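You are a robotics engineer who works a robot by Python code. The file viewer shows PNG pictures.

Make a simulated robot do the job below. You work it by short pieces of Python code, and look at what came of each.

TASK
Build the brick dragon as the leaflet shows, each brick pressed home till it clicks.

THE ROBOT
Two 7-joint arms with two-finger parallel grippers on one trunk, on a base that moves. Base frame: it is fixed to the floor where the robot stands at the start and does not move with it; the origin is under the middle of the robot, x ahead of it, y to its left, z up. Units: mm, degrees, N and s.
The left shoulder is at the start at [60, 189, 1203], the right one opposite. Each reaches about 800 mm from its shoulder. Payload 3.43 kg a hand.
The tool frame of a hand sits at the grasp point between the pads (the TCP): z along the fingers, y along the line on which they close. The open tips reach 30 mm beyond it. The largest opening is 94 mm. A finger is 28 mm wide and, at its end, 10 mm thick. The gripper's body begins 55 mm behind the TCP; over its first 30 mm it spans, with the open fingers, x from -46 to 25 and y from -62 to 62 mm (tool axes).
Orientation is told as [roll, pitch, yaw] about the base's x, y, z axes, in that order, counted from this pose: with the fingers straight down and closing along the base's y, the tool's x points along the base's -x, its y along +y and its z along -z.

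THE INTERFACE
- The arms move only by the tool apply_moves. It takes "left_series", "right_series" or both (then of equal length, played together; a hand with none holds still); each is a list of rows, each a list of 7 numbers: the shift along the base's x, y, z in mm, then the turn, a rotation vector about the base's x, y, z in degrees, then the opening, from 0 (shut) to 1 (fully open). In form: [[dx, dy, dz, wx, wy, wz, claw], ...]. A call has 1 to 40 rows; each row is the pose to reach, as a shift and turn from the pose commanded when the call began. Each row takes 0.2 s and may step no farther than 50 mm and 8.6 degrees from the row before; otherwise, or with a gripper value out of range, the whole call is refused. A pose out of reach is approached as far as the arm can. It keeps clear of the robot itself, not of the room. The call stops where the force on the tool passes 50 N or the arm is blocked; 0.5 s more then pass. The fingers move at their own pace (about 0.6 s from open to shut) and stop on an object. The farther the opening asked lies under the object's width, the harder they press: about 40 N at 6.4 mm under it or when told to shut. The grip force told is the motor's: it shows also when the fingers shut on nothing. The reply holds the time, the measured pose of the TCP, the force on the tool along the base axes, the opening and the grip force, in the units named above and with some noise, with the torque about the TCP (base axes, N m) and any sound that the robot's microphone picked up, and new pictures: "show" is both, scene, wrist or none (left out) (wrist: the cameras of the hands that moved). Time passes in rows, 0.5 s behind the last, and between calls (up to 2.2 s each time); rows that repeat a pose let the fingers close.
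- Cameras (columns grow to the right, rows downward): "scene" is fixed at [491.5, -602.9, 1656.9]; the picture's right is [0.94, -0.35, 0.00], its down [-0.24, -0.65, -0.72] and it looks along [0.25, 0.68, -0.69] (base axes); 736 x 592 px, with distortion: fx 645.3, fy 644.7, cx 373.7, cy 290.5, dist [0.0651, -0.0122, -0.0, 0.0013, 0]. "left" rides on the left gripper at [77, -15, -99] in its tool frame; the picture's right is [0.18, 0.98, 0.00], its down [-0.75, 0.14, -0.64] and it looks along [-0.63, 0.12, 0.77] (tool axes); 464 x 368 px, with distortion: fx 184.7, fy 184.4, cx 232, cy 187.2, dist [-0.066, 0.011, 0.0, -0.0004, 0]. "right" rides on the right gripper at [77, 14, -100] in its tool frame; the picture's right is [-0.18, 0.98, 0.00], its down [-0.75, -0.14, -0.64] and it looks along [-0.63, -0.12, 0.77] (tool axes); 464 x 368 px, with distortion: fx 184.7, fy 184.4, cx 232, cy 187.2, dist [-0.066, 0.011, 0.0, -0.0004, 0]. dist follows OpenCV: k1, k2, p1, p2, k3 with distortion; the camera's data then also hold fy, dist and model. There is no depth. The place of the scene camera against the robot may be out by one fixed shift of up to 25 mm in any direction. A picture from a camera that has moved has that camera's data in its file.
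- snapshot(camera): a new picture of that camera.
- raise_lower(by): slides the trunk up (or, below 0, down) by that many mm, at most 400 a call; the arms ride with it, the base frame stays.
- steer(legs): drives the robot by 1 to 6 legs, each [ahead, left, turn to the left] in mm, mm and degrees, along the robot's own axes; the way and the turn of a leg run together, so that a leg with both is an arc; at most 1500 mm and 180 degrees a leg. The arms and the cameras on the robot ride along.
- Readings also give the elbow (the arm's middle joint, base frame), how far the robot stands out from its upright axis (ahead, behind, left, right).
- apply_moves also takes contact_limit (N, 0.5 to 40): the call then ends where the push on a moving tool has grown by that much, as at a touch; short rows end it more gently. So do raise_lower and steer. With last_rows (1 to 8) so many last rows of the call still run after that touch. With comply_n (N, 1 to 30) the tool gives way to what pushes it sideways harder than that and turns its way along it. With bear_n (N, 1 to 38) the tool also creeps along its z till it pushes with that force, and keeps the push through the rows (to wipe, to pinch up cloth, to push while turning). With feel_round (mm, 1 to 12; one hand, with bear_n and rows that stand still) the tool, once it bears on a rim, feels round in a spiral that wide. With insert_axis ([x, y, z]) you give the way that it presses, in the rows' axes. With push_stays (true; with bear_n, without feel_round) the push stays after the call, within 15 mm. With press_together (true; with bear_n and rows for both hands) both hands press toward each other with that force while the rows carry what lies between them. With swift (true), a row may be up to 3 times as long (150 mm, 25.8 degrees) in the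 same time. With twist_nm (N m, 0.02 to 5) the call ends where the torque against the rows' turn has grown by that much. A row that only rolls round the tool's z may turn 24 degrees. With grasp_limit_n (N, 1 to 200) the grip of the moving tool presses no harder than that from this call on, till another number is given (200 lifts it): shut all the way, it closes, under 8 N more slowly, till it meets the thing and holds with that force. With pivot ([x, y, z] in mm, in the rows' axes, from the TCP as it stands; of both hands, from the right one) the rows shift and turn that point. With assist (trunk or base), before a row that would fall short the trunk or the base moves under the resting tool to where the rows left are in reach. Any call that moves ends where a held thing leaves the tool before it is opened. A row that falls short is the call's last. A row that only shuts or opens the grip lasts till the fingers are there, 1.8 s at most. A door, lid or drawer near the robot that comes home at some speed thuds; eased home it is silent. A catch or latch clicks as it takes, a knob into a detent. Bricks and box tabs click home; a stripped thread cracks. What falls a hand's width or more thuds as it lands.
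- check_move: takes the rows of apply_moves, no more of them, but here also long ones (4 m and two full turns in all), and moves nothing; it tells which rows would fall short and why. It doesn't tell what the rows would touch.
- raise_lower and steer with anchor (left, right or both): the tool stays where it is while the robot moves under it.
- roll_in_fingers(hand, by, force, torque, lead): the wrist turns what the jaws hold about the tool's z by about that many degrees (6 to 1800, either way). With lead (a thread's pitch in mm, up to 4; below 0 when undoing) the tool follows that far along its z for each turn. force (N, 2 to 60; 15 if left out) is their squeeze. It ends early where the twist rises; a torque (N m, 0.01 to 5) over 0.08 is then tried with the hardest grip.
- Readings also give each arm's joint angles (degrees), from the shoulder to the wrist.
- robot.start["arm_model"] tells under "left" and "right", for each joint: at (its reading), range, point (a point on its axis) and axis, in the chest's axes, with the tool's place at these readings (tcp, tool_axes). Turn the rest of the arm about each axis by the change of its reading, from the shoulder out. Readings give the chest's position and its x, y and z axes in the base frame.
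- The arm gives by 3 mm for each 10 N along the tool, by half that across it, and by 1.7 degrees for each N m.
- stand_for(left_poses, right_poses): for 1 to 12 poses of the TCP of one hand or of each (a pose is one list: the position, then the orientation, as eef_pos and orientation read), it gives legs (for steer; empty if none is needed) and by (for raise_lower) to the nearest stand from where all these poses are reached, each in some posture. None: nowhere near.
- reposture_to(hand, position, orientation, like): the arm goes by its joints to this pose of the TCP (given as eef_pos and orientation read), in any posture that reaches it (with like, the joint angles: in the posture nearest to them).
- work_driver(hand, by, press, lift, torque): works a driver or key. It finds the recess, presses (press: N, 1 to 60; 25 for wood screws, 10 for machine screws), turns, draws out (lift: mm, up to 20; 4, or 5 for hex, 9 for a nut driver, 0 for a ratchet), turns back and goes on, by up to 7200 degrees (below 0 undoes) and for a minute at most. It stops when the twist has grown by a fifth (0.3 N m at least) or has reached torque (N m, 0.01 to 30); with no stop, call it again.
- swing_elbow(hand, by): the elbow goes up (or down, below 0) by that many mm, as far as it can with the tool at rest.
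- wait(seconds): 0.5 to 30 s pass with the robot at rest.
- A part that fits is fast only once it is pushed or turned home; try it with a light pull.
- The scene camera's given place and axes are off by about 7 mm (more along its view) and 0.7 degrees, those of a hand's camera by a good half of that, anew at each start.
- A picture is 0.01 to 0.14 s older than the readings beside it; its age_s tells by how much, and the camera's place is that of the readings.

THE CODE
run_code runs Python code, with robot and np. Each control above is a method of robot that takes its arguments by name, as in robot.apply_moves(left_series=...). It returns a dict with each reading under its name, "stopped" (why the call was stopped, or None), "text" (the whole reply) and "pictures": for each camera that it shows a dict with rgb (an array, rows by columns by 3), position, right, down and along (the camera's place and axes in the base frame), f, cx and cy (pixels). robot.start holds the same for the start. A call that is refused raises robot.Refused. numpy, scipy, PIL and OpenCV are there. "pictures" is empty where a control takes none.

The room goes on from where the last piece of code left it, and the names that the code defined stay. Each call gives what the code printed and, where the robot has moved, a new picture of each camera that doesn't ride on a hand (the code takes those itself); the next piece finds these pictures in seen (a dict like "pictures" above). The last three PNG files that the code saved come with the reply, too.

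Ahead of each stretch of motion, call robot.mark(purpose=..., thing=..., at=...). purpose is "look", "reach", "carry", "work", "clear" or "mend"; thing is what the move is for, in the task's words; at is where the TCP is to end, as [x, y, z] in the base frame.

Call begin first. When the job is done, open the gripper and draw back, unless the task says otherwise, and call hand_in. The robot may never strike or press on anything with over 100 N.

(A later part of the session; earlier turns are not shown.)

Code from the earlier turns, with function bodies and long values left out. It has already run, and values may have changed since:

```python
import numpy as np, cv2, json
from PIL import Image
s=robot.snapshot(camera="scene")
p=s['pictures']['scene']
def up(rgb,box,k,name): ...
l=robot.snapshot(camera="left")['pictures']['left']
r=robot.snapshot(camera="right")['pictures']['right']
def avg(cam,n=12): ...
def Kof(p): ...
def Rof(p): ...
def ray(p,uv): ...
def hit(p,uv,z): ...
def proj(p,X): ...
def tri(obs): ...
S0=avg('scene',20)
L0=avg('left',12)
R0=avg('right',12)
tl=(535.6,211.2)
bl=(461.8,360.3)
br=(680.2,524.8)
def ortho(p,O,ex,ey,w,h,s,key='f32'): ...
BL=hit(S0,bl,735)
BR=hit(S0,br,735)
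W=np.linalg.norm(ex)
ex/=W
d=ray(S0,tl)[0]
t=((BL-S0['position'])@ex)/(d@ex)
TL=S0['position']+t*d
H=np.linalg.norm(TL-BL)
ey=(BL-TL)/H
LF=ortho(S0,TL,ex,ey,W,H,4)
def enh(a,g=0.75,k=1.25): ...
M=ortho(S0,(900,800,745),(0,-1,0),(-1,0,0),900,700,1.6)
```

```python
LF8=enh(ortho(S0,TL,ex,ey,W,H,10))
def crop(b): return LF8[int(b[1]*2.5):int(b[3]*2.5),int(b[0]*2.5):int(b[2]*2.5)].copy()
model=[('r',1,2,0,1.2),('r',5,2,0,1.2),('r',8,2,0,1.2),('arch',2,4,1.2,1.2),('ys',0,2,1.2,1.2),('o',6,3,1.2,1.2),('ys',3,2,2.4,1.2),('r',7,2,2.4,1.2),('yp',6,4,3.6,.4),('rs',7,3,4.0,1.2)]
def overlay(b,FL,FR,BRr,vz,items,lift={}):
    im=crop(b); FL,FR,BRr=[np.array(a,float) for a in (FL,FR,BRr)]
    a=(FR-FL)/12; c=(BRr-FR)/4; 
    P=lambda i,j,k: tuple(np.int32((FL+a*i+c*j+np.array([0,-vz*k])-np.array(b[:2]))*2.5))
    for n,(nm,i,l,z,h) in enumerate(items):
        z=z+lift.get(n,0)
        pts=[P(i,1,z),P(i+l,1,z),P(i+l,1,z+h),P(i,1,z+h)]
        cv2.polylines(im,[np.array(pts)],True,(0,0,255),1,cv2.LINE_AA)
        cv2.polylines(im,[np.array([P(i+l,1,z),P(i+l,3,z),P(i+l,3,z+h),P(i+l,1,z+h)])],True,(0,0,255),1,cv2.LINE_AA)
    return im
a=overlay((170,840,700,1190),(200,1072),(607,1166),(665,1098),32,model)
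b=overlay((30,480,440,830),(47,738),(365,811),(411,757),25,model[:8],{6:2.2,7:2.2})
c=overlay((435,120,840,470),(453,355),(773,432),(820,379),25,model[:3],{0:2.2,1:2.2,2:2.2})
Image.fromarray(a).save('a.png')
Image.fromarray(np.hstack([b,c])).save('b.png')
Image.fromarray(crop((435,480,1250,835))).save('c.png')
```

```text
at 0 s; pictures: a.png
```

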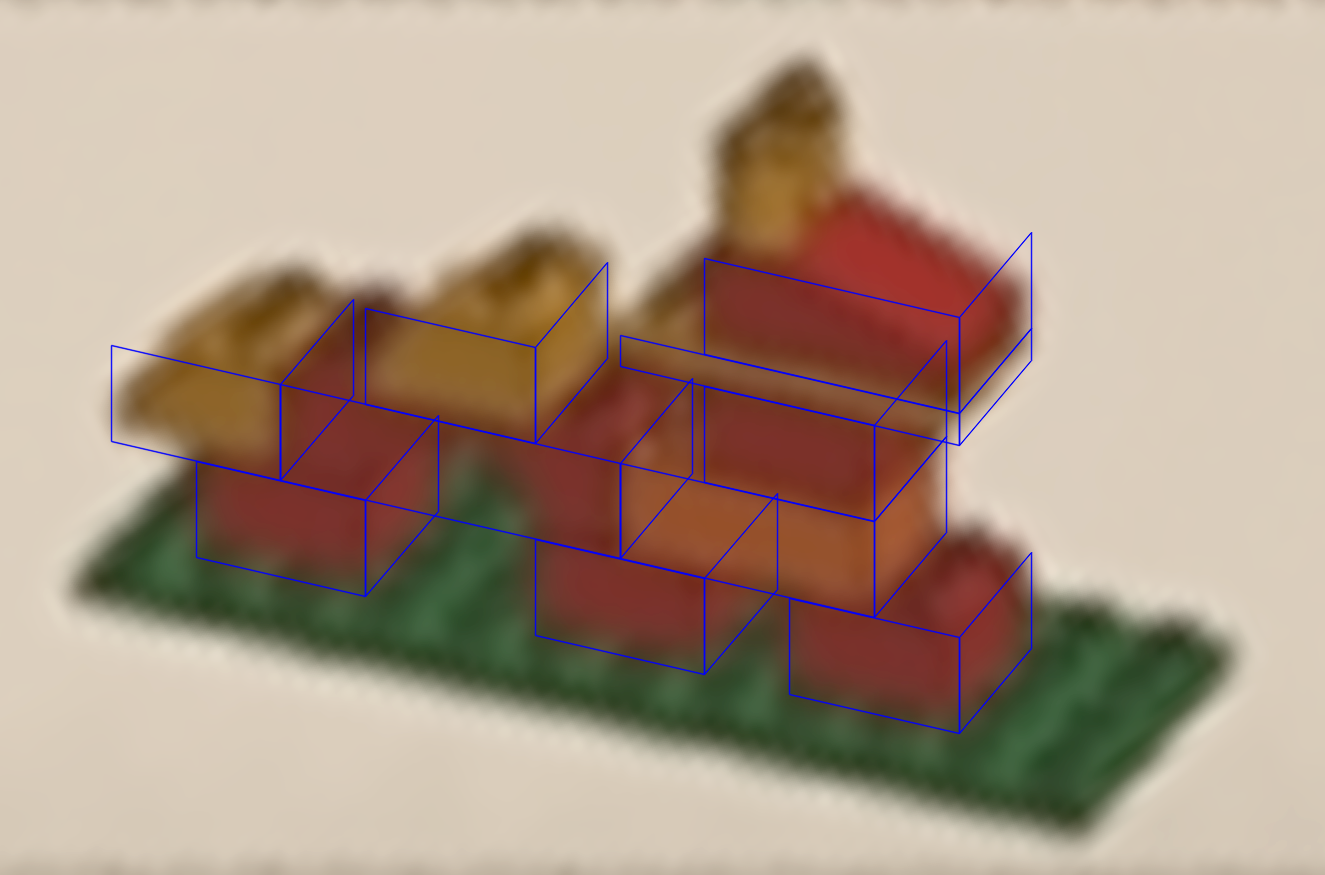

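View /workdir/runs/start0/b.png

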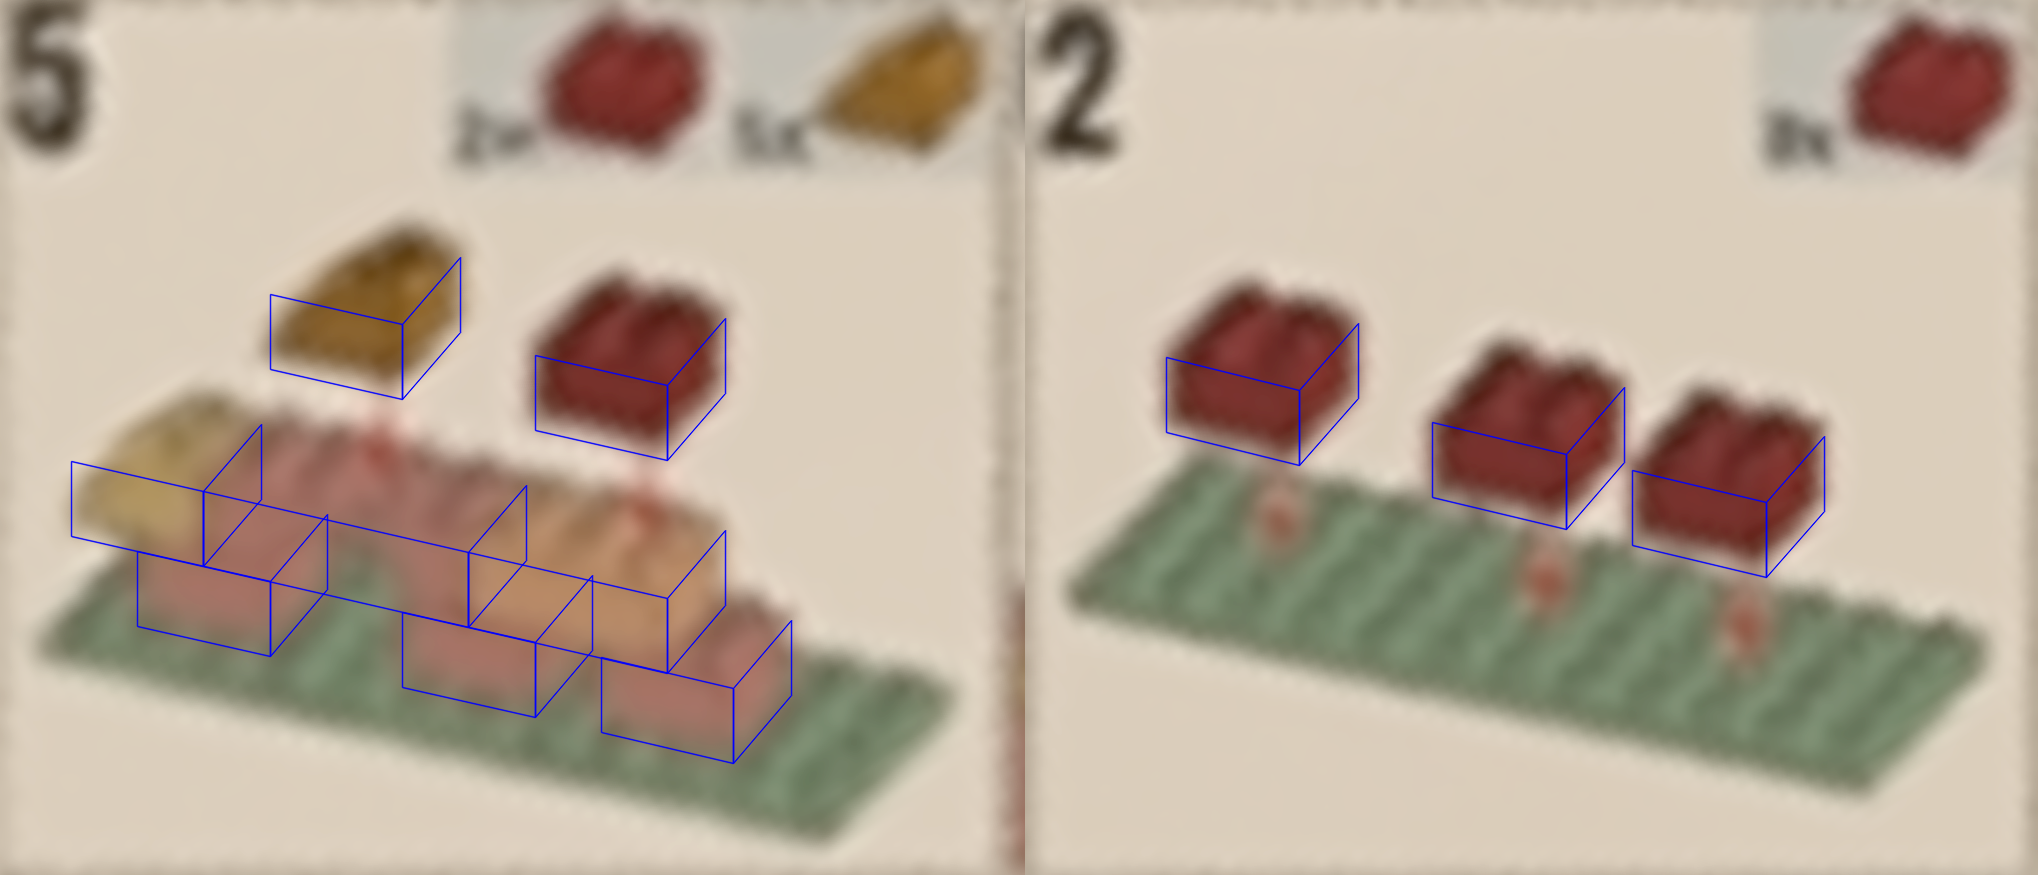

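View /workdir/runs/start0/c.png

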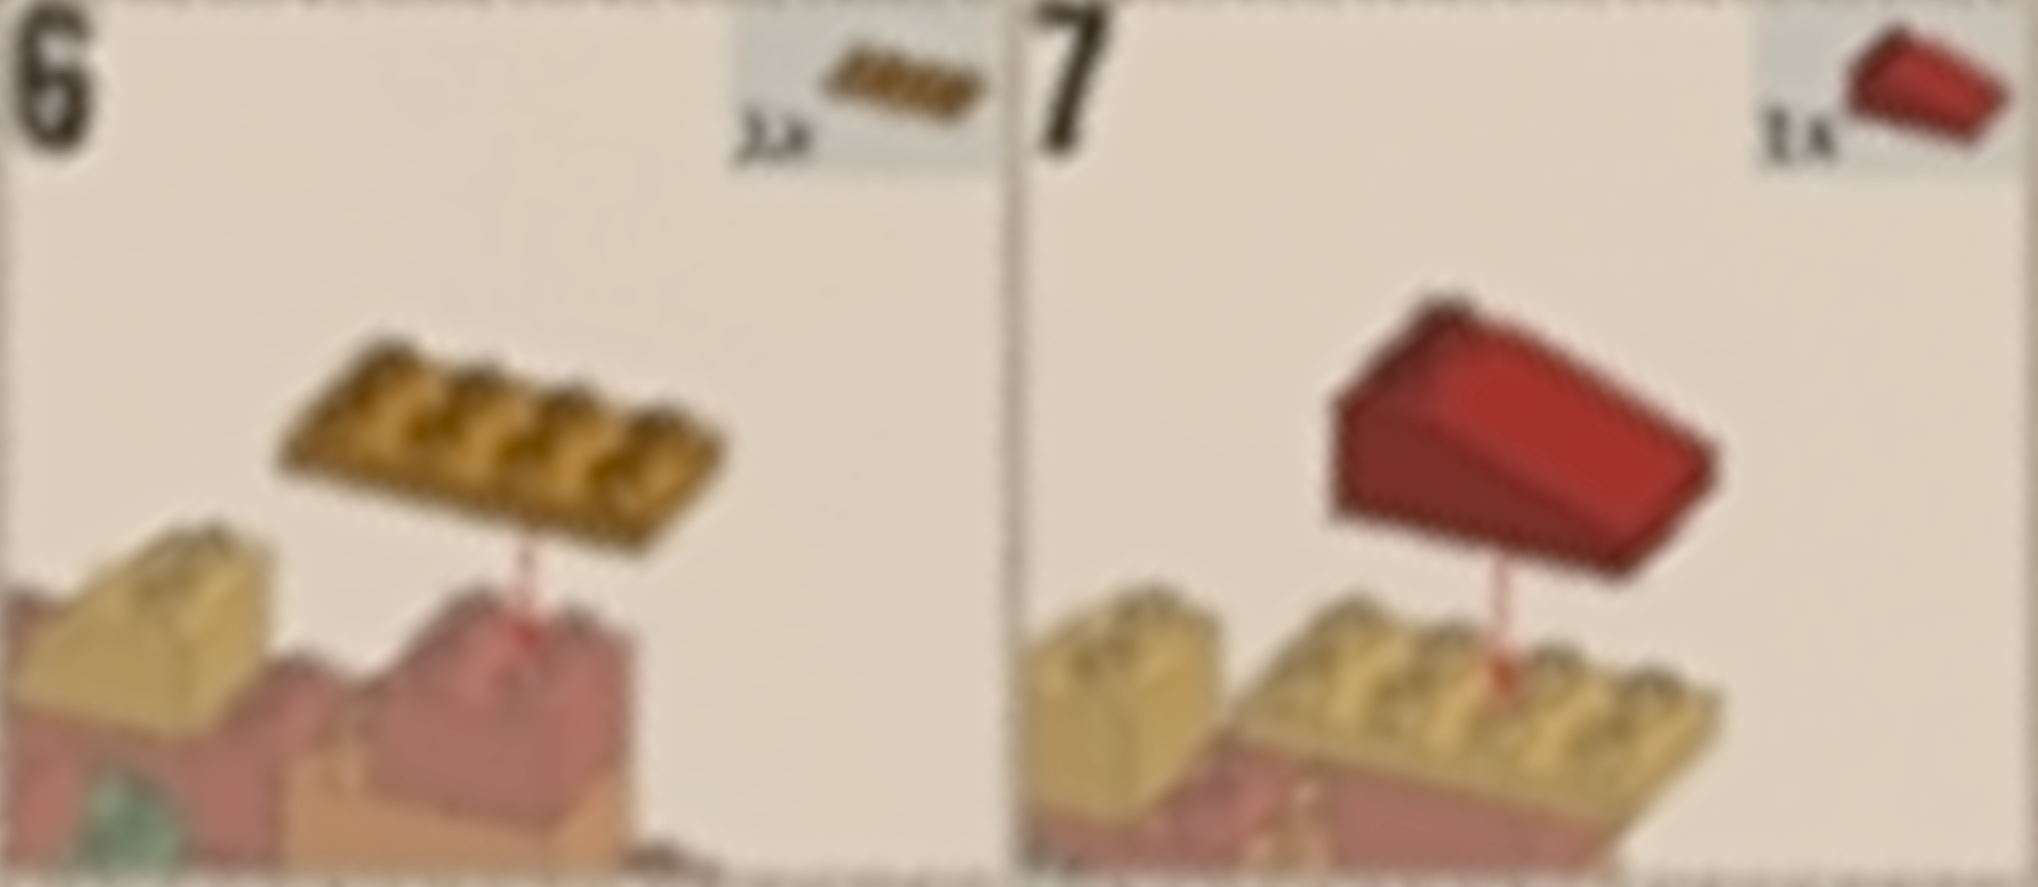

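```python
from scipy.optimize import least_squares, minimize
from scipy.spatial.transform import Rotation as Rot
from scipy.ndimage import map_coordinates, gaussian_filter, gaussian_filter1d
G=dict(P=16.,H=19.2,HP=6.4,SR=4.8,SH=3.6,gap=0.1,lip=3.4,HB=6.4)
def cyl(x,y,z0,z1,r,n=16):
    a=np.arange(n)*2*np.pi/n
    return np.vstack([np.c_[x+r*np.cos(a),y+r*np.sin(a),np.full(n,z)] for z in (z0,z1)])
def box(x0,x1,y0,y1,z0,z1): return np.array([[x,y,z] for x in (x0,x1) for y in (y0,y1) for z in (z0,z1)],float)
def shape(kind):
    P=G['P'];H=G['H'];g=G['gap']
    if kind=='round': return [cyl(0,0,0,H,P/2-g,24),cyl(0,0,H,H+G['SH'],G['SR'])]
    t,nx,ny=kind
    hx=nx*P/2-g;hy=ny*P/2-g
    h={'b':H,'p':G['HP'],'base':G['HB'],'s':H,'a':H}[t]
    if t=='s':   # slope falls toward +x, studs at -x end
        body=np.array([[x,y,z] for y in(-hy,hy) for x,z in((-hx,0),(hx,0),(hx,G['lip']),(-hx+P,H),(-hx,H))])
        return [body]+[cyl(-nx*P/2+P/2,(j-(ny-1)/2)*P,h,h+G['SH'],G['SR']) for j in range(ny)]
    st=[cyl((i-(nx-1)/2)*P,(j-(ny-1)/2)*P,h,h+G['SH'],G['SR']) for i in range(nx) for j in range(ny)]
    if t=='a': return [box(-hx,hx,-hy,hy,13,h),box(-hx,-hx+P,-hy,hy,0,h),box(hx-P,hx,-hy,hy,0,h)]+st
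    return [box(-hx,hx,-hy,hy,0,h)]+st
def Rz(a): a=np.radians(a); return np.array([[np.cos(a),-np.sin(a),0],[np.sin(a),np.cos(a),0],[0,0,1]])
def place(V,q):
    R=Rz(q[3])
    if len(q)>4: R=R@Rot.from_rotvec(np.radians([q[4],q[5],0])).as_matrix()
    return V@R.T+np.array(q[:3])
def hulls(p,kind,q):
    out=[]
    for V in shape(kind):
        uv=proj(p,place(V,q)); idx=cv2.convexHull(uv.astype(np.float32),returnPoints=False).ravel()
        out.append((V[idx],uv[idx]))
    return out
def inside(uv,poly,m=0.0):
    e=np.roll(poly,-1,0)-poly; n=np.c_[e[:,1],-e[:,0]]; n/=np.linalg.norm(n,axis=1,keepdims=True)+1e-12
    if np.sum((poly-poly.mean(0))*n)<0: n=-n
    return (np.einsum('ijk,jk->ij',uv[:,None,:]-poly[None],n)).max(1)<m
def contour(p,kind,q,step=1.0,studs=True):
    hs=hulls(p,kind,q); Ps=[];Ns=[]
    for k,(V,uv) in enumerate(hs):
        if not studs and len(shape(kind)[k])==32: continue
        c=uv.mean(0); pp=[];nn=[]
        for i in range(len(V)):
            j=(i+1)%len(V); e=uv[j]-uv[i]; L=np.linalg.norm(e); 
            if L<1e-6: continue
            m=max(1,int(round(L/step))); t=(np.arange(m)+.5)/m
            if L>6: t=t[(t*L>1)&((1-t)*L>1)]
            n=np.array([e[1],-e[0]])/L
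            if n@(uv[i]-c)<0:n=-n
            if L<step*0.7 and i%2: continue
            pp.append(V[i]+t[:,None]*(V[j]-V[i])); nn.append(np.tile(n,(len(t),1)))
        if not pp: continue
        pp=np.vstack(pp);nn=np.vstack(nn); u=proj(p,place(pp,q))+nn*0.3; keep=np.ones(len(u),bool)
        for k2,(V2,uv2) in enumerate(hs):
            if k2!=k and (u.max(0)>uv2.min(0)).all() and (u.min(0)<uv2.max(0)).all(): keep&=~inside(u,uv2)
        Ps.append(pp[keep]);Ns.append(nn[keep])
    return np.vstack(Ps),np.vstack(Ns)
def colmask(img,col):
    r,g,b=[img[...,i].astype(np.float32)+3 for i in range(3)]
    if col=='g': return np.clip(((g-r)/(g+r)-0.05)/0.25,0,1)
    if col=='r': return np.clip(((r-g)/(r+g)-0.08)/0.3,0,1)*np.clip((1.9-g/b)/0.5,0,1)
    if col=='y': return np.clip(((g-b)/(g+b)-0.12)/0.3,0,1)*np.clip((r/g-0.9)/0.1,0,1)
    if col=='o': return np.clip(((r-b)/(r+b)-0.15)/0.35,0,1)*np.clip((r/g-1.2)/0.3,0,1)
def sil(p,kind,q,box_,ss=4):
    x0,y0,x1,y1=box_; m=np.zeros(((y1-y0)*ss,(x1-x0)*ss),np.uint8)
    for V,uv in hulls(p,kind,q): cv2.fillConvexPoly(m,np.int32(np.round(((uv-[x0,y0]+.5)*ss-.5)*16)),255,cv2.LINE_8,4)
    return cv2.resize(m,(x1-x0,y1-y0),interpolation=cv2.INTER_AREA)/255.
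def coarse(p,o,q0,rng=8,yaws=(0,)):
    uv=np.vstack([h[1] for h in hulls(p,o['kind'],q0)]); h_,w_=p['rgb'].shape[:2]
    b=(max(0,int(uv[:,0].min())-rng),max(0,int(uv[:,1].min())-rng),min(w_,int(uv[:,0].max())+rng),min(h_,int(uv[:,1].max())+rng))
    M=colmask(p['f32'],o['col'])[b[1]:b[3],b[0]:b[2]]
    f=lambda d:((sil(p,o['kind'],np.array(q0[:4])+[d[0],d[1],0,d[2]],b)-M)**2).sum()
    best=None
    for y in yaws:
        x0=np.array([0,0,y],float)
        r=minimize(f,x0,method='Nelder-Mead',options=dict(initial_simplex=x0+np.vstack([np.zeros(3),np.diag([4,4,6])]),xatol=.1,fatol=.05))
        if best is None or r.fun<best.fun: best=r
    return np.array(q0[:4])+[best.x[0],best.x[1],0,best.x[2]]
def draw(p,items,box_=None,k=4,gain=1.0,pts=None):
    h_,w_=p['rgb'].shape[:2]; b=box_ or (0,0,w_,h_)
    im=cv2.resize(enh(p['f32'][b[1]:b[3],b[0]:b[2]],0.75,gain),None,fx=k,fy=k,interpolation=cv2.INTER_CUBIC)
    for kind,q in items:
        if ((np.array(q[:3])-p['position'])@p['along'])<30: continue
        c=np.array(q[:3])-p['position']
        if (c@p['along'])/np.linalg.norm(c)<0.5: continue
        Pp,N=contour(p,kind,q,step=3/k); uv=(proj(p,place(Pp,q))-b[:2]+.5)*k-.5
        for u in uv: cv2.circle(im,(int(round(u[0])),int(round(u[1]))),0,(0,255,255),1)
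    if pts is not None:
        for u in (np.array(pts)-b[:2]+.5)*k-.5: cv2.circle(im,(int(round(u[0])),int(round(u[1]))),1,(255,255,255),-1)
    return im
ZT=739.
def o2b(u,v): return hit(S0,proj(S0,[900-v/1.6,800-u/1.6,745]),ZT+11)[:2]
OB={}
def add(n,kind,col,u,v,yaw): OB[n]=dict(kind=kind,col=col,q=np.r_[o2b(u,v),ZT,yaw])
add('plate',('base',12,4),'g',728,618,-68.4); OB['plate']['q'][:2]=(514,344)
add('r1',('b',2,2),'r',512,738,-10); add('r2',('b',2,2),'r',365,850,45); add('r3',('b',2,2),'r',985,460,15); add('r4',('b',2,2),'r',1010,90,-30)
add('arch',('a',4,2),'r',1040,562,-83); add('orange',('b',3,2),'o',502,545,-99); add('yA',('s',2,2),'y',300,532,195); add('yB',('s',2,2),'y',955,170,135)
add('yp',('p',4,2),'y',862,406,-105); add('rs',('s',3,2),'r',1130,212,150); add('h1','round','y',580,520,0); add('h2','round','y',183,606,0)
add('xy',('b',3,2),'y',192,532,-60); add('xr',('s',2,2),'r',1055,443,-75)
for n,o in OB.items():
    o['q']=coarse(S0,o,o['q'],rng=3,yaws=(0,)); print(n,np.round(o['q'],1))
Image.fromarray(draw(S0,[(o['kind'],o['q']) for o in OB.values()],(105,190,430,405),5,1.2)).save('a.png')
```

```text
plate [512.8 347.9 739.  -68.7]
r1 [437.9 476.6 739.  -12.1]
r2 [368.6 567.3 739.   49.3]
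r3 [613.1 176.9 739.   16.4]
r4 [841.3 165.1 739.  -26.2]
arch [547.9 147.1 739.  -83.2]
orange [558.6 481.4 739.  -97.2]
yA [565.9 611.9 739.  190.7]
yB [791.2 204.  739.  131.7]
yp [ 646.1  260.5  739.  -102.6]
rs [765.   93.2 739.  141.2]
h1 [573.7 435.4 739.    2.7]
h2 [520.9 680.5 739.    1.3]
xy [566.9 667.2 739.  -76. ]
xr [622.1 139.9 739.  -69.9]
at 0 s; pictures: a.png
```

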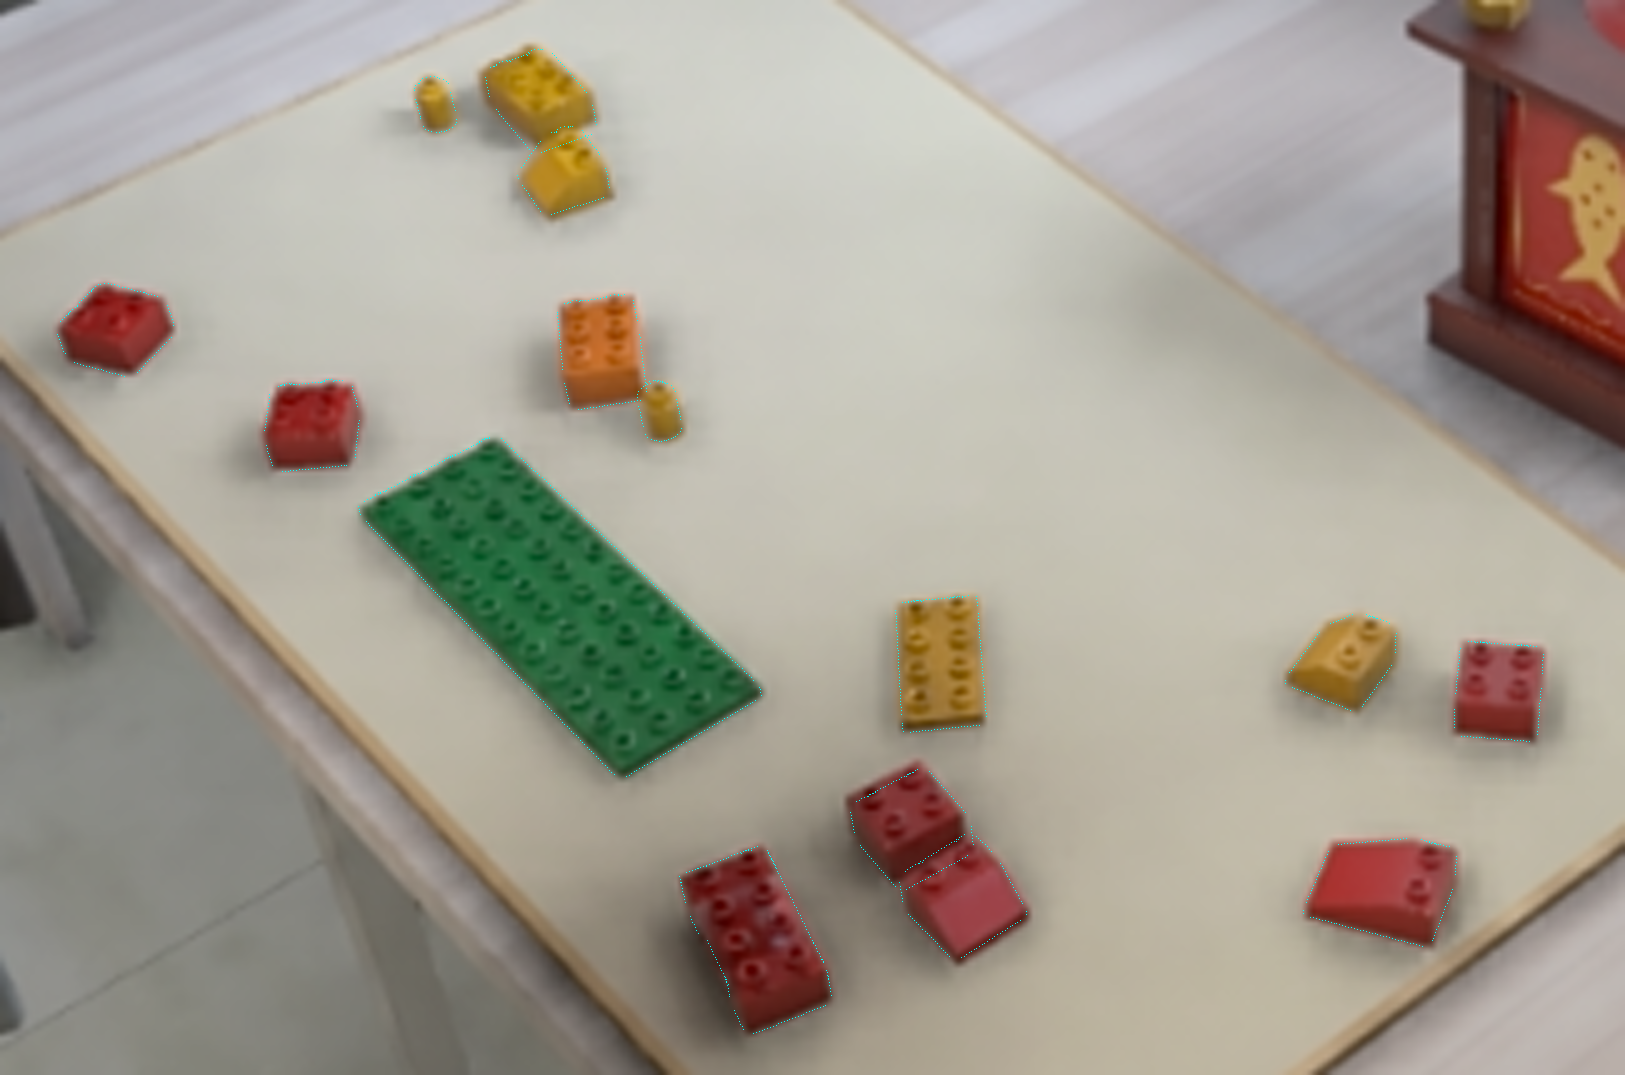

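```python
poses=[[369,567,774,0,0,-41],[841,165,774,0,0,-26],[765,93,774,0,0,-39],[521,680,774,0,0,0],[548,147,774,0,0,-83],[487,415,790,0,0,-68.5],[530,305,930,0,0,-68.5],[530,305,930,0,0,111.5],[841,165,860,0,0,-26],[566,612,774,0,0,11]]
r=robot.stand_for(left_poses=poses); print(r['text'] if isinstance(r,dict) else r); print({k:v for k,v in r.items() if k!='text'})
AM=robot.start['arm_model']
def fk(hand,qd):
    m=AM[hand]; R=np.eye(3); t=np.zeros(3); pts=[]
    for i in range(7):
        a=np.array(m['axis'][i]); p=np.array(m['point'][i]); pts.append(R@p+t)
        Ri=Rot.from_rotvec(a/np.linalg.norm(a)*np.radians(qd[i]-m['at'][i])).as_matrix()
        t=t+R@(p-Ri@p); R=R@Ri
    return R@np.array(m['tcp'])+t, R@np.array(m['tool_axes']).T, np.array(pts)
R00=np.diag([-1.,1,-1])
def Rtool(o): return Rot.from_euler('xyz',o,degrees=True).as_matrix()@R00
def ik(hand,pos,o,base,q0=None):
    Rb=Rz(base[3]); pl=Rb.T@(np.array(pos)-base[:3]); Rl=Rb.T@Rtool(o); m=AM[hand]; rg=np.array(m['range'])
    q0=np.array(q0 if q0 is not None else m['at'])
    def f(q):
        p,R,_=fk(hand,q); return np.r_[p-pl,Rot.from_matrix(R@Rl.T).as_rotvec()*300,(q-q0)*0.01]
    r=least_squares(f,q0,bounds=(rg[:,0],rg[:,1])); return r.x,np.linalg.norm(r.fun[:6])
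for base in ([170,60,1100,21.5],[200,90,1050,21.5],[150,50,1000,21.5]):
    print(base)
    for P_ in poses:
        q,e=ik('left',P_[:3],P_[3:],np.array(base),[0,30,30,90,0,30,0]); print(P_,np.round(q),round(e,1))
# base outline in hand pictures
print(hit(R0,[[(1290-928)/2,75/2],[(1450-928)/2,40/2],[(1370-928)/2,65/2]],100))
print(hit(R0,[[(1290-928)/2,75/2],[(1450-928)/2,40/2],[(1370-928)/2,65/2]],250))
print(hit(S0,[[446,286],[391,257],[487,252]],735), hit(S0,[[198,430],[120,318]],0))
```

```text
legs: [[300.0, 0.0, 0.0]]
by: -200.0
{'stopped': None, 'legs': [[300.0, 0.0, 0.0]], 'by': -200.0, 'pictures': {}}
[170, 60, 1100, 21.5]
[369, 567, 774, 0, 0, -41] [ 34.  40.  36.  87.   0.  17. -97.] 0.0
[841, 165, 774, 0, 0, -26] [-29.  97. -12.  29.   0.  55. -18.] 92.0
[765, 93, 774, 0, 0, -39] [-36.  94. -12.  38.   0.  55. -24.] 46.6
[521, 680, 774, 0, 0, 0] [ 28.  81.   4.  40.   0.  55. -49.] 0.0
[548, 147, 774, 0, 0, -83] [-37.  44.  32.  81.   0.  22. -68.] 0.0
[487, 415, 790, 0, 0, -68.5] [  4.  36.  37.  90.   0.  17. -94.] 0.0
[530, 305, 930, 0, 0, -68.5] [-14.  19.  28.  97.   0.  36. -76.] 0.0
[530, 305, 930, 0, 0, 111.5] [-14.  19.  28.  98.   0.  36. 104.] 0.0
[841, 165, 860, 0, 0, -26] [-29.  85. -12.  40.   0.  55. -18.] 90.7
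[566, 612, 774, 0, 0, 11] [ 20.  74.   9.  47.   0.  50. -30.] 0.0
[200, 90, 1050, 21.5]
[369, 567, 774, 0, 0, -41] [ 36.  26.  38. 100.   0.  16. -98.] 0.0
[841, 165, 774, 0, 0, -26] [-32.  88. -12.  39.   0.  55. -16.] 71.6
[765, 93, 774, 0, 0, -39] [-40.  84. -12.  48.   0.  55. -21.] 33.2
[521, 680, 774, 0, 0, 0] [ 28.  59.  16.  59.   0.  46. -50.] 0.0
[548, 147, 774, 0, 0, -83] [-42.  34.  33.  90.   0.  23. -62.] 0.0
[487, 415, 790, 0, 0, -68.5] [  2.  23.  38. 103.   0.  17. -92.] 0.0
[530, 305, 930, 0, 0, -68.5] [-18.   9.  26. 105.   0.  40. -72.] 0.0
[530, 305, 930, 0, 0, 111.5] [-18.   9.  26. 105.   0.  40. 108.] 0.0
[841, 165, 860, 0, 0, -26] [-32.  77. -12.  49.   0.  55. -16.] 79.3
[566, 612, 774, 0, 0, 11] [ 19.  55.  19.  64.   0.  43. -30.] 0.0
[150, 50, 1000, 21.5]
[369, 567, 774, 0, 0, -41] [ 33.  29.  30.  91.   0.  31. -95.] 0.0
[841, 165, 774, 0, 0, -26] [-28.  85. -12.  39.   0.  55. -20.] 104.8
[765, 93, 774, 0, 0, -39] [-35.  80. -12.  49.   0.  55. -25.] 62.2
[521, 680, 774, 0, 0, 0] [ 27.  74. -12.  60.   0.  55. -49.] 20.5
[548, 147, 774, 0, 0, -83] [-35.  33.  27.  85.   0.  34. -70.] 0.0
[487, 415, 790, 0, 0, -68.5] [  4.  25.  30.  93.   0.  32. -94.] 0.0
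[530, 305, 930, 0, 0, -68.5] [-13.  15.  20.  92.   0.  54. -77.] 0.0
[530, 305, 930, 0, 0, 111.5] [-13.  15.  20.  92.   0.  54. 103.] 0.0
[841, 165, 860, 0, 0, -26] [-28.  74. -12.  47.   0.  55. -20.] 115.8
[566, 612, 774, 0, 0, 11] [ 19.  73. -12.  63.   0.  55. -30.] 11.3
[[ 220.69901415 -178.48611953  100.        ]
 [ 225.58222368  181.5123028   100.        ]
 [ 237.87568452    2.30557491  100.        ]]
[[ 227.92425679 -146.23423129  250.        ]
 [ 232.10464399  161.95094661  250.        ]
 [ 242.62875238    8.53678175  250.        ]]
[[ 972.69713451  255.40636244  735.        ]
 [ 899.76171946  380.84456551  735.        ]
 [1102.76299911  322.47858078  735.        ]] [[ 387.96774469  629.17882731    0.        ]
 [ 210.06593204 1193.47963294    0.        ]]
at 0 s; pictures: scene
```

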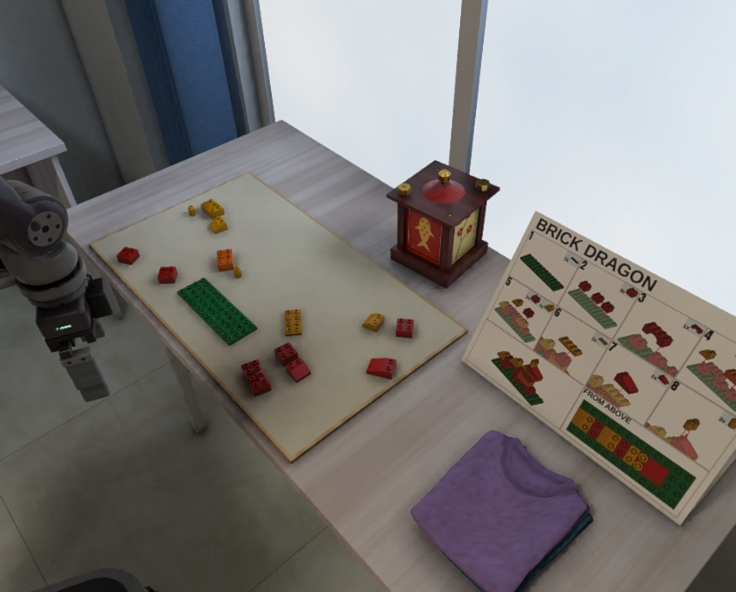

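```python
for base in ([230,0,1202,0],[230,0,1100,0],[210,0,1080,0]):
    print(base)
    for P_ in poses+[[613,177,774,0,0,-74],[573,435,774,0,0,-90],[520,320,960,0,0,21.5]]:
        q,e=ik('left',P_[:3],P_[3:],np.array(base),[0,30,30,90,0,30,0]); print(P_,np.round(q),round(e,1))
Image.fromarray(draw(L0,[(o['kind'],o['q']) for o in OB.values()],(60,120,300,240),6,1.1)).save('a.png')
Image.fromarray(draw(R0,[(o['kind'],o['q']) for o in OB.values()],(224,80,464,250),6,1.1)).save('b.png')
```

```text
[230, 0, 1202, 0]
[369, 567, 774, 0, 0, -41] [  78.   60.   34.   73.   -0.   13. -119.] 0.0
[841, 165, 774, 0, 0, -26] [ -2. 108. -12.  29.   0.  55. -24.] 3.4
[765, 93, 774, 0, 0, -39] [-11.  78.  17.  53.   0.  33. -28.] 0.0
[521, 680, 774, 0, 0, 0] [ 65. 102.  -3.  28.  -0.  53. -65.] 0.0
[548, 147, 774, 0, 0, -83] [ -9.  47.  53.  89.  -1.  -8. -73.] 0.0
[487, 415, 790, 0, 0, -68.5] [ 49.  45.  50.  85. -59.  -0. -59.] 0.0
[530, 305, 930, 0, 0, -68.5] [ 26.  33.  19. 128. -47.  -0. -47.] 0.0
[530, 305, 930, 0, 0, 111.5] [ 26.  19.  42. 113.   1.   6.  85.] 0.0
[841, 165, 860, 0, 0, -26] [ -2.  81.   6.  41.   0.  52. -24.] 0.0
[566, 612, 774, 0, 0, 11] [ 57.  84.  12.  46.   0.  38. -46.] 0.0
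[613, 177, 774, 0, 0, -74] [ -2.  57.  36.  88. -36.  -0. -36.] 0.0
[573, 435, 774, 0, 0, -90] [  41.   59.   36.   74.    0.   11. -131.] 0.0
[520, 320, 960, 0, 0, 21.5] [ 30.  12.  41. 116.   0.  11.  -9.] 0.0
[230, 0, 1100, 0]
[369, 567, 774, 0, 0, -41] [  78.   42.   35.   85.   -0.   19. -119.] 0.0
[841, 165, 774, 0, 0, -26] [ -2.  78.   7.  43.   0.  53. -24.] 0.0
[765, 93, 774, 0, 0, -39] [-11.  59.  21.  64.   0.  36. -28.] 0.0
[521, 680, 774, 0, 0, 0] [ 65.  75.   9.  46.  -0.  50. -65.] 0.0
[548, 147, 774, 0, 0, -83] [ -9.  24.  52. 104. -37.  -0. -37.] 0.0
[487, 415, 790, 0, 0, -68.5] [  49.   27.   44.  101.    0.    7. -118.] 0.0
[530, 305, 930, 0, 0, -68.5] [ 26.   2.  33. 121.   0.  24. -95.] 0.0
[530, 305, 930, 0, 0, 111.5] [ 26.   3.  33. 121.   0.  24.  85.] 0.0
[841, 165, 860, 0, 0, -26] [ -2.  74. -12.  63.   0.  55. -24.] 1.6
[566, 612, 774, 0, 0, 11] [ 57.  64.  17.  58.   0.  41. -46.] 0.0
[613, 177, 774, 0, 0, -74] [ -2.  33.  43.  96.   1.   9. -73.] 0.0
[573, 435, 774, 0, 0, -90] [  41.   40.   36.   87.    0.   17. -131.] 0.0
[520, 320, 960, 0, 0, 21.5] [ 30.  -1.  30. 122.   0.  30.  -9.] 0.0
[210, 0, 1080, 0]
[369, 567, 774, 0, 0, -41] [  75.   39.   34.   86.   -0.   21. -116.] 0.0
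[841, 165, 774, 0, 0, -26] [ -2.  86. -12.  50.   0.  55. -24.] 6.9
[765, 93, 774, 0, 0, -39] [-11.  60.  18.  61.   0.  41. -28.] 0.0
[521, 680, 774, 0, 0, 0] [ 63.  75.   7.  45.  -0.  54. -63.] 0.0
[548, 147, 774, 0, 0, -83] [ -8.  23.  48. 104.   1.   5. -76.] 0.0
[487, 415, 790, 0, 0, -68.5] [  46.   26.   41.  102.    0.   11. -115.] 0.0
[530, 305, 930, 0, 0, -68.5] [ 24.   3.  31. 117.   0.  30. -93.] 0.0
[530, 305, 930, 0, 0, 111.5] [ 24.   3.  31. 117.   0.  29.  87.] 0.0
[841, 165, 860, 0, 0, -26] [ -2.  73. -12.  62.   0.  55. -24.] 16.9
[566, 612, 774, 0, 0, 11] [ 55.  64.  15.  57.   0.  44. -44.] 0.0
[613, 177, 774, 0, 0, -74] [ -2.  32.  39.  95.   0.  14. -73.] 0.0
[573, 435, 774, 0, 0, -90] [  39.   39.   34.   86.    0.   21. -129.] 0.0
[520, 320, 960, 0, 0, 21.5] [ 28.  -1.  28. 118.   0.  35.  -7.] 0.0
at 0 s; pictures: a.png, b.png
```

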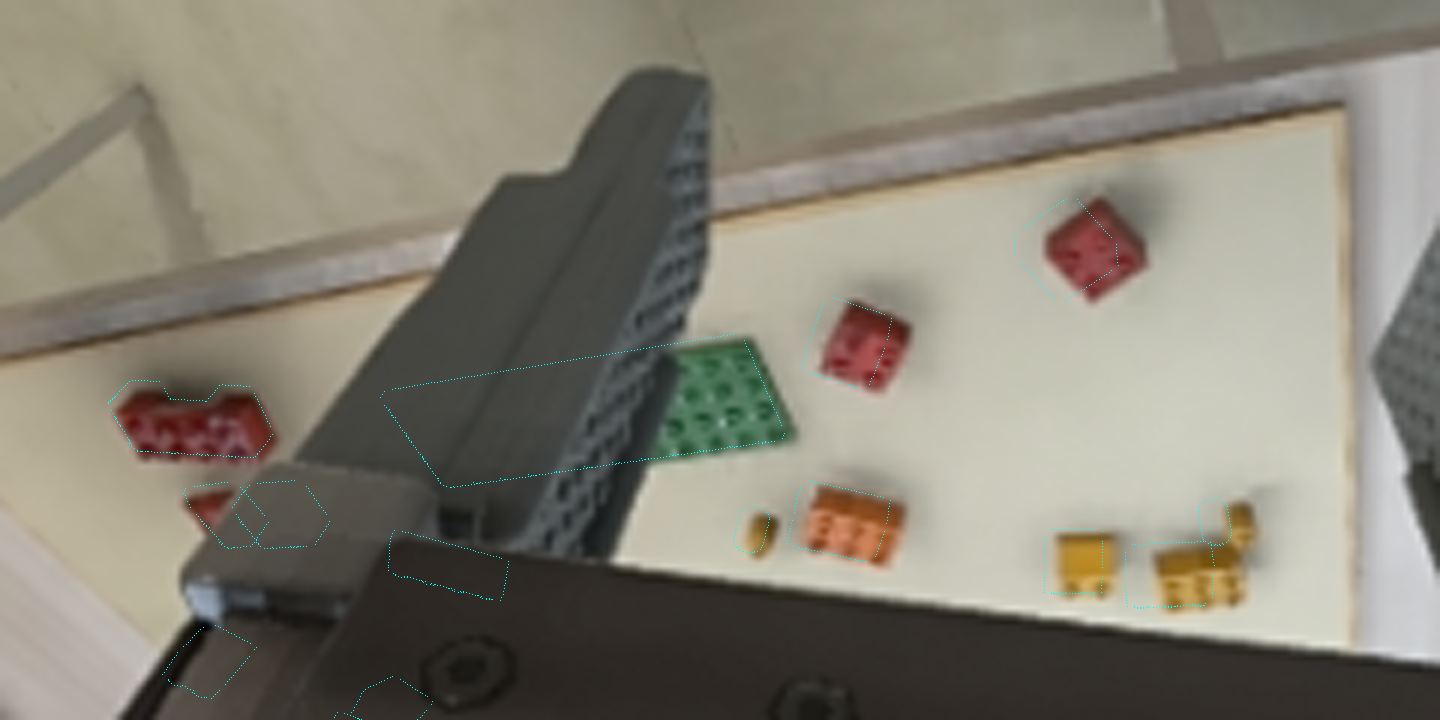

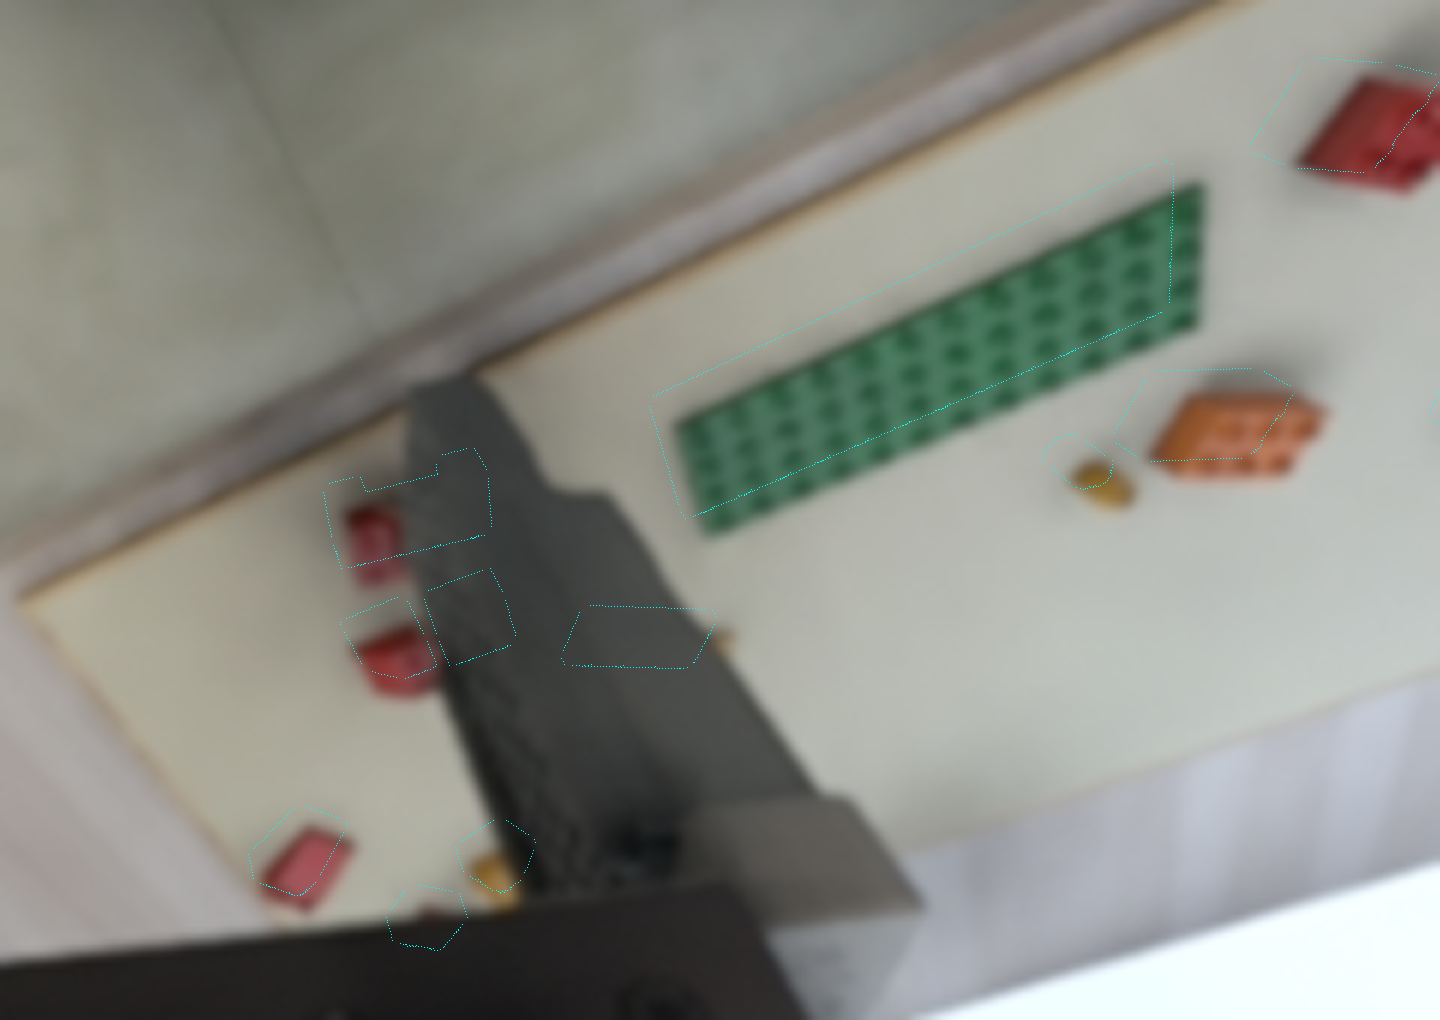

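```python
robot.mark(purpose="reach",thing="bricks on the mat",at=[438,520,935])
r=robot.steer(legs=[[245,0,0]]); print(r['text'])
if r['stopped'] is None:
    r=robot.raise_lower(by=-130); print(r['text'])
last=r
L1=avg('left',10); R1=avg('right',6)
Image.fromarray(np.hstack([L1['rgb'],R1['rgb']])).resize((1856,736),Image.BICUBIC).save('hands.png')
```

```text
clock: 2.3
left_eef_pos: [443.8, 520.8, 1065.3]
left_orientation: [-0.2, 0.2, -0.2]
left_ft_force: [0.0, 0.6, 0.5]
left_ft_torque: [-0.03, 0.03, 0.01]
left_opening: 94.0
left_grip_force: 0.0
left_joint angles: [68.0, 16.6, 18.4, 107.5, -0.1, 37.6, -67.9]
left_elbow: [369.9, 341.0, 1464.3]
right_eef_pos: [596.1, 31.8, 1042.8]
right_orientation: [-0.1, 0.3, 0.0]
right_ft_force: [-0.7, 0.1, -0.6]
right_ft_torque: [-0.01, 0.01, 0.0]
right_opening: 93.9
right_grip_force: 0.1
right_joint angles: [-37.2, 19.3, 20.3, 106.0, 0.0, 34.5, 37.2]
right_elbow: [448.5, -79.8, 1449.0]
trunk travel left (down, up): [-775.0, 215.0]
robot x, y, heading: [249.2, -1.9, 0.1]
stands out: [405.0, 246.0, 584.0, 279.0]
chest position: [248.5, 2.1, 1202.4]
chest axes: [[1.0, -0.0015, -0.0018], [0.0015, 1.0, -0.0016], [0.0018, 0.0016, 1.0]]
clock: 4.4
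left_eef_pos: [441.8, 521.6, 935.8]
left_orientation: [-0.2, 0.1, -0.2]
left_ft_force: [-0.6, -0.3, -0.3]
left_ft_torque: [-0.03, 0.03, -0.01]
left_opening: 94.0
left_grip_force: 0.0
left_joint angles: [68.0, 16.4, 18.5, 107.4, -0.1, 37.7, -68.0]
left_elbow: [369.4, 340.7, 1333.6]
right_eef_pos: [595.1, 30.8, 914.4]
right_orientation: [-0.1, 0.2, 0.0]
right_ft_force: [-0.4, 0.6, 0.3]
right_ft_torque: [0.01, 0.01, 0.0]
right_opening: 93.9
right_grip_force: 0.0
right_joint angles: [-37.3, 19.2, 20.2, 106.0, 0.0, 34.6, 37.3]
right_elbow: [449.9, -79.7, 1324.3]
trunk travel left (down, up): [-645.0, 345.0]
robot x, y, heading: [249.0, -1.9, 0.1]
stands out: [403.0, 246.0, 583.0, 279.0]
chest position: [247.2, 1.4, 1072.6]
chest axes: [[1.0, -0.0014, -0.0006], [0.0014, 1.0, -0.0015], [0.0006, 0.0015, 1.0]]
at 4 s; pictures: scene, hands.png
```

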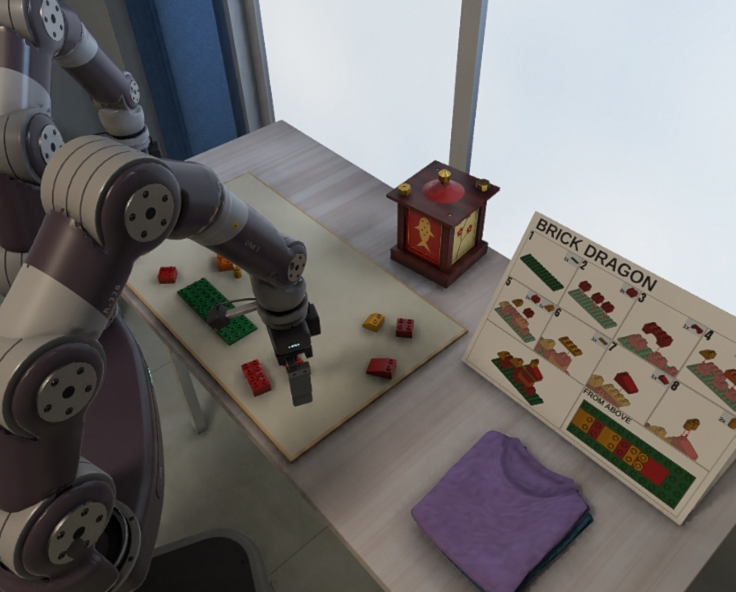

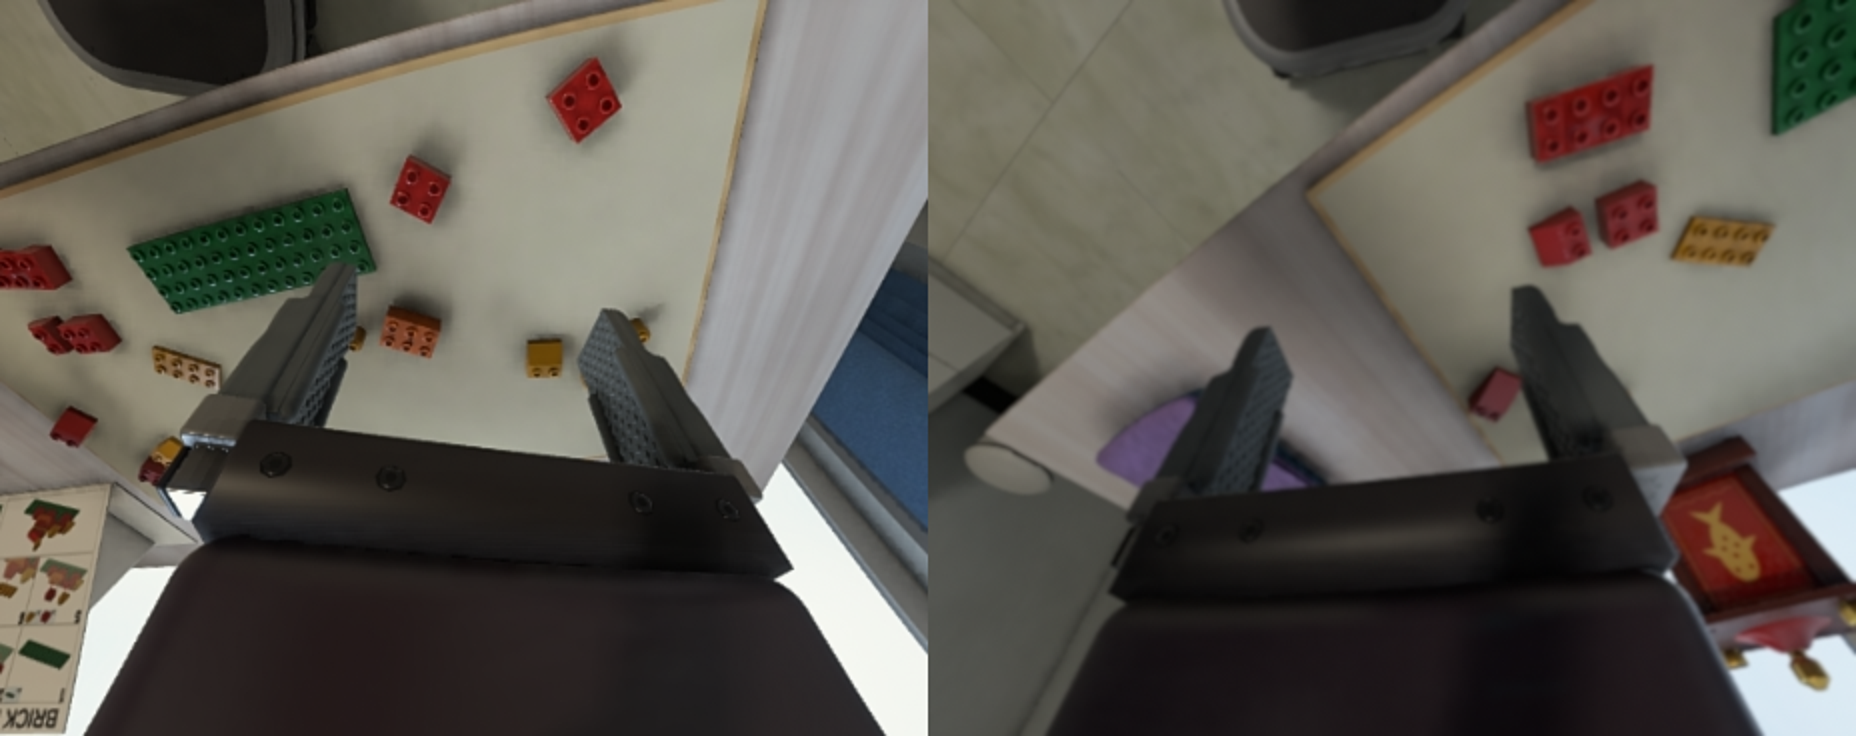

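```python
MOUNT={'left':dict(t=np.array([77.,-15,-99])),'right':dict(t=np.array([77.,14,-100]))}
# nominal mounts from start data
for h,pp in (('left',L0),('right',R0)):
    Rt=Rtool(robot.start[h+'_orientation']); 
    print(h,Rt.T@(pp['position']-robot.start[h+'_eef_pos']), np.round(Rof(pp)@Rt,4))
ps=[robot.snapshot(camera='left') for i in range(6)]
print(ps[0]['text'], ps[0]['taken'])
for x in ps: print(x['pictures']['left']['position'],x['pictures']['left']['along'],x['pictures']['left']['right'])
Rt=Rtool(last['left_orientation']); print(Rt.T@(L1['position']-last['left_eef_pos']), np.round(Rof(L1)@Rt,4))
up(enh(L1['f32'],.8,1.1),(50,15,330,200),6,'a.png')
```

```text
left [ 75.82484275 -14.34149546 -99.57512104] [[ 0.1836  0.983  -0.001 ]
 [-0.7542  0.1403 -0.6415]
 [-0.6304  0.1186  0.7671]]
right [ 77.3         13.22719208 -99.02323661] [[-0.1829  0.9831 -0.0017]
 [-0.7539 -0.1413 -0.6416]
 [-0.6311 -0.1161  0.767 ]]
taken 
[ 365.1  507.1 1036.2] [ 0.6298  0.1165 -0.768 ] [-0.183   0.9831 -0.0011]
[ 365.1  507.1 1036.2] [ 0.6298  0.1165 -0.768 ] [-0.183   0.9831 -0.0011]
[ 365.1  507.1 1036.2] [ 0.6298  0.1165 -0.768 ] [-0.183   0.9831 -0.0011]
[ 365.1  507.1 1036.2] [ 0.6298  0.1165 -0.768 ] [-0.183   0.9831 -0.0011]
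[ 365.1  507.1 1036.2] [ 0.6298  0.1165 -0.768 ] [-0.183   0.9831 -0.0011]
[ 365.1  507.1 1036.2] [ 0.6298  0.1165 -0.768 ] [-0.183   0.9831 -0.0011]
[  76.8240325   -15.11754855 -100.21391   ] [[ 0.1864  0.9825 -0.002 ]
 [-0.7533  0.1417 -0.6423]
 [-0.6307  0.1214  0.7665]]
at 4 s; pictures: a.png
```

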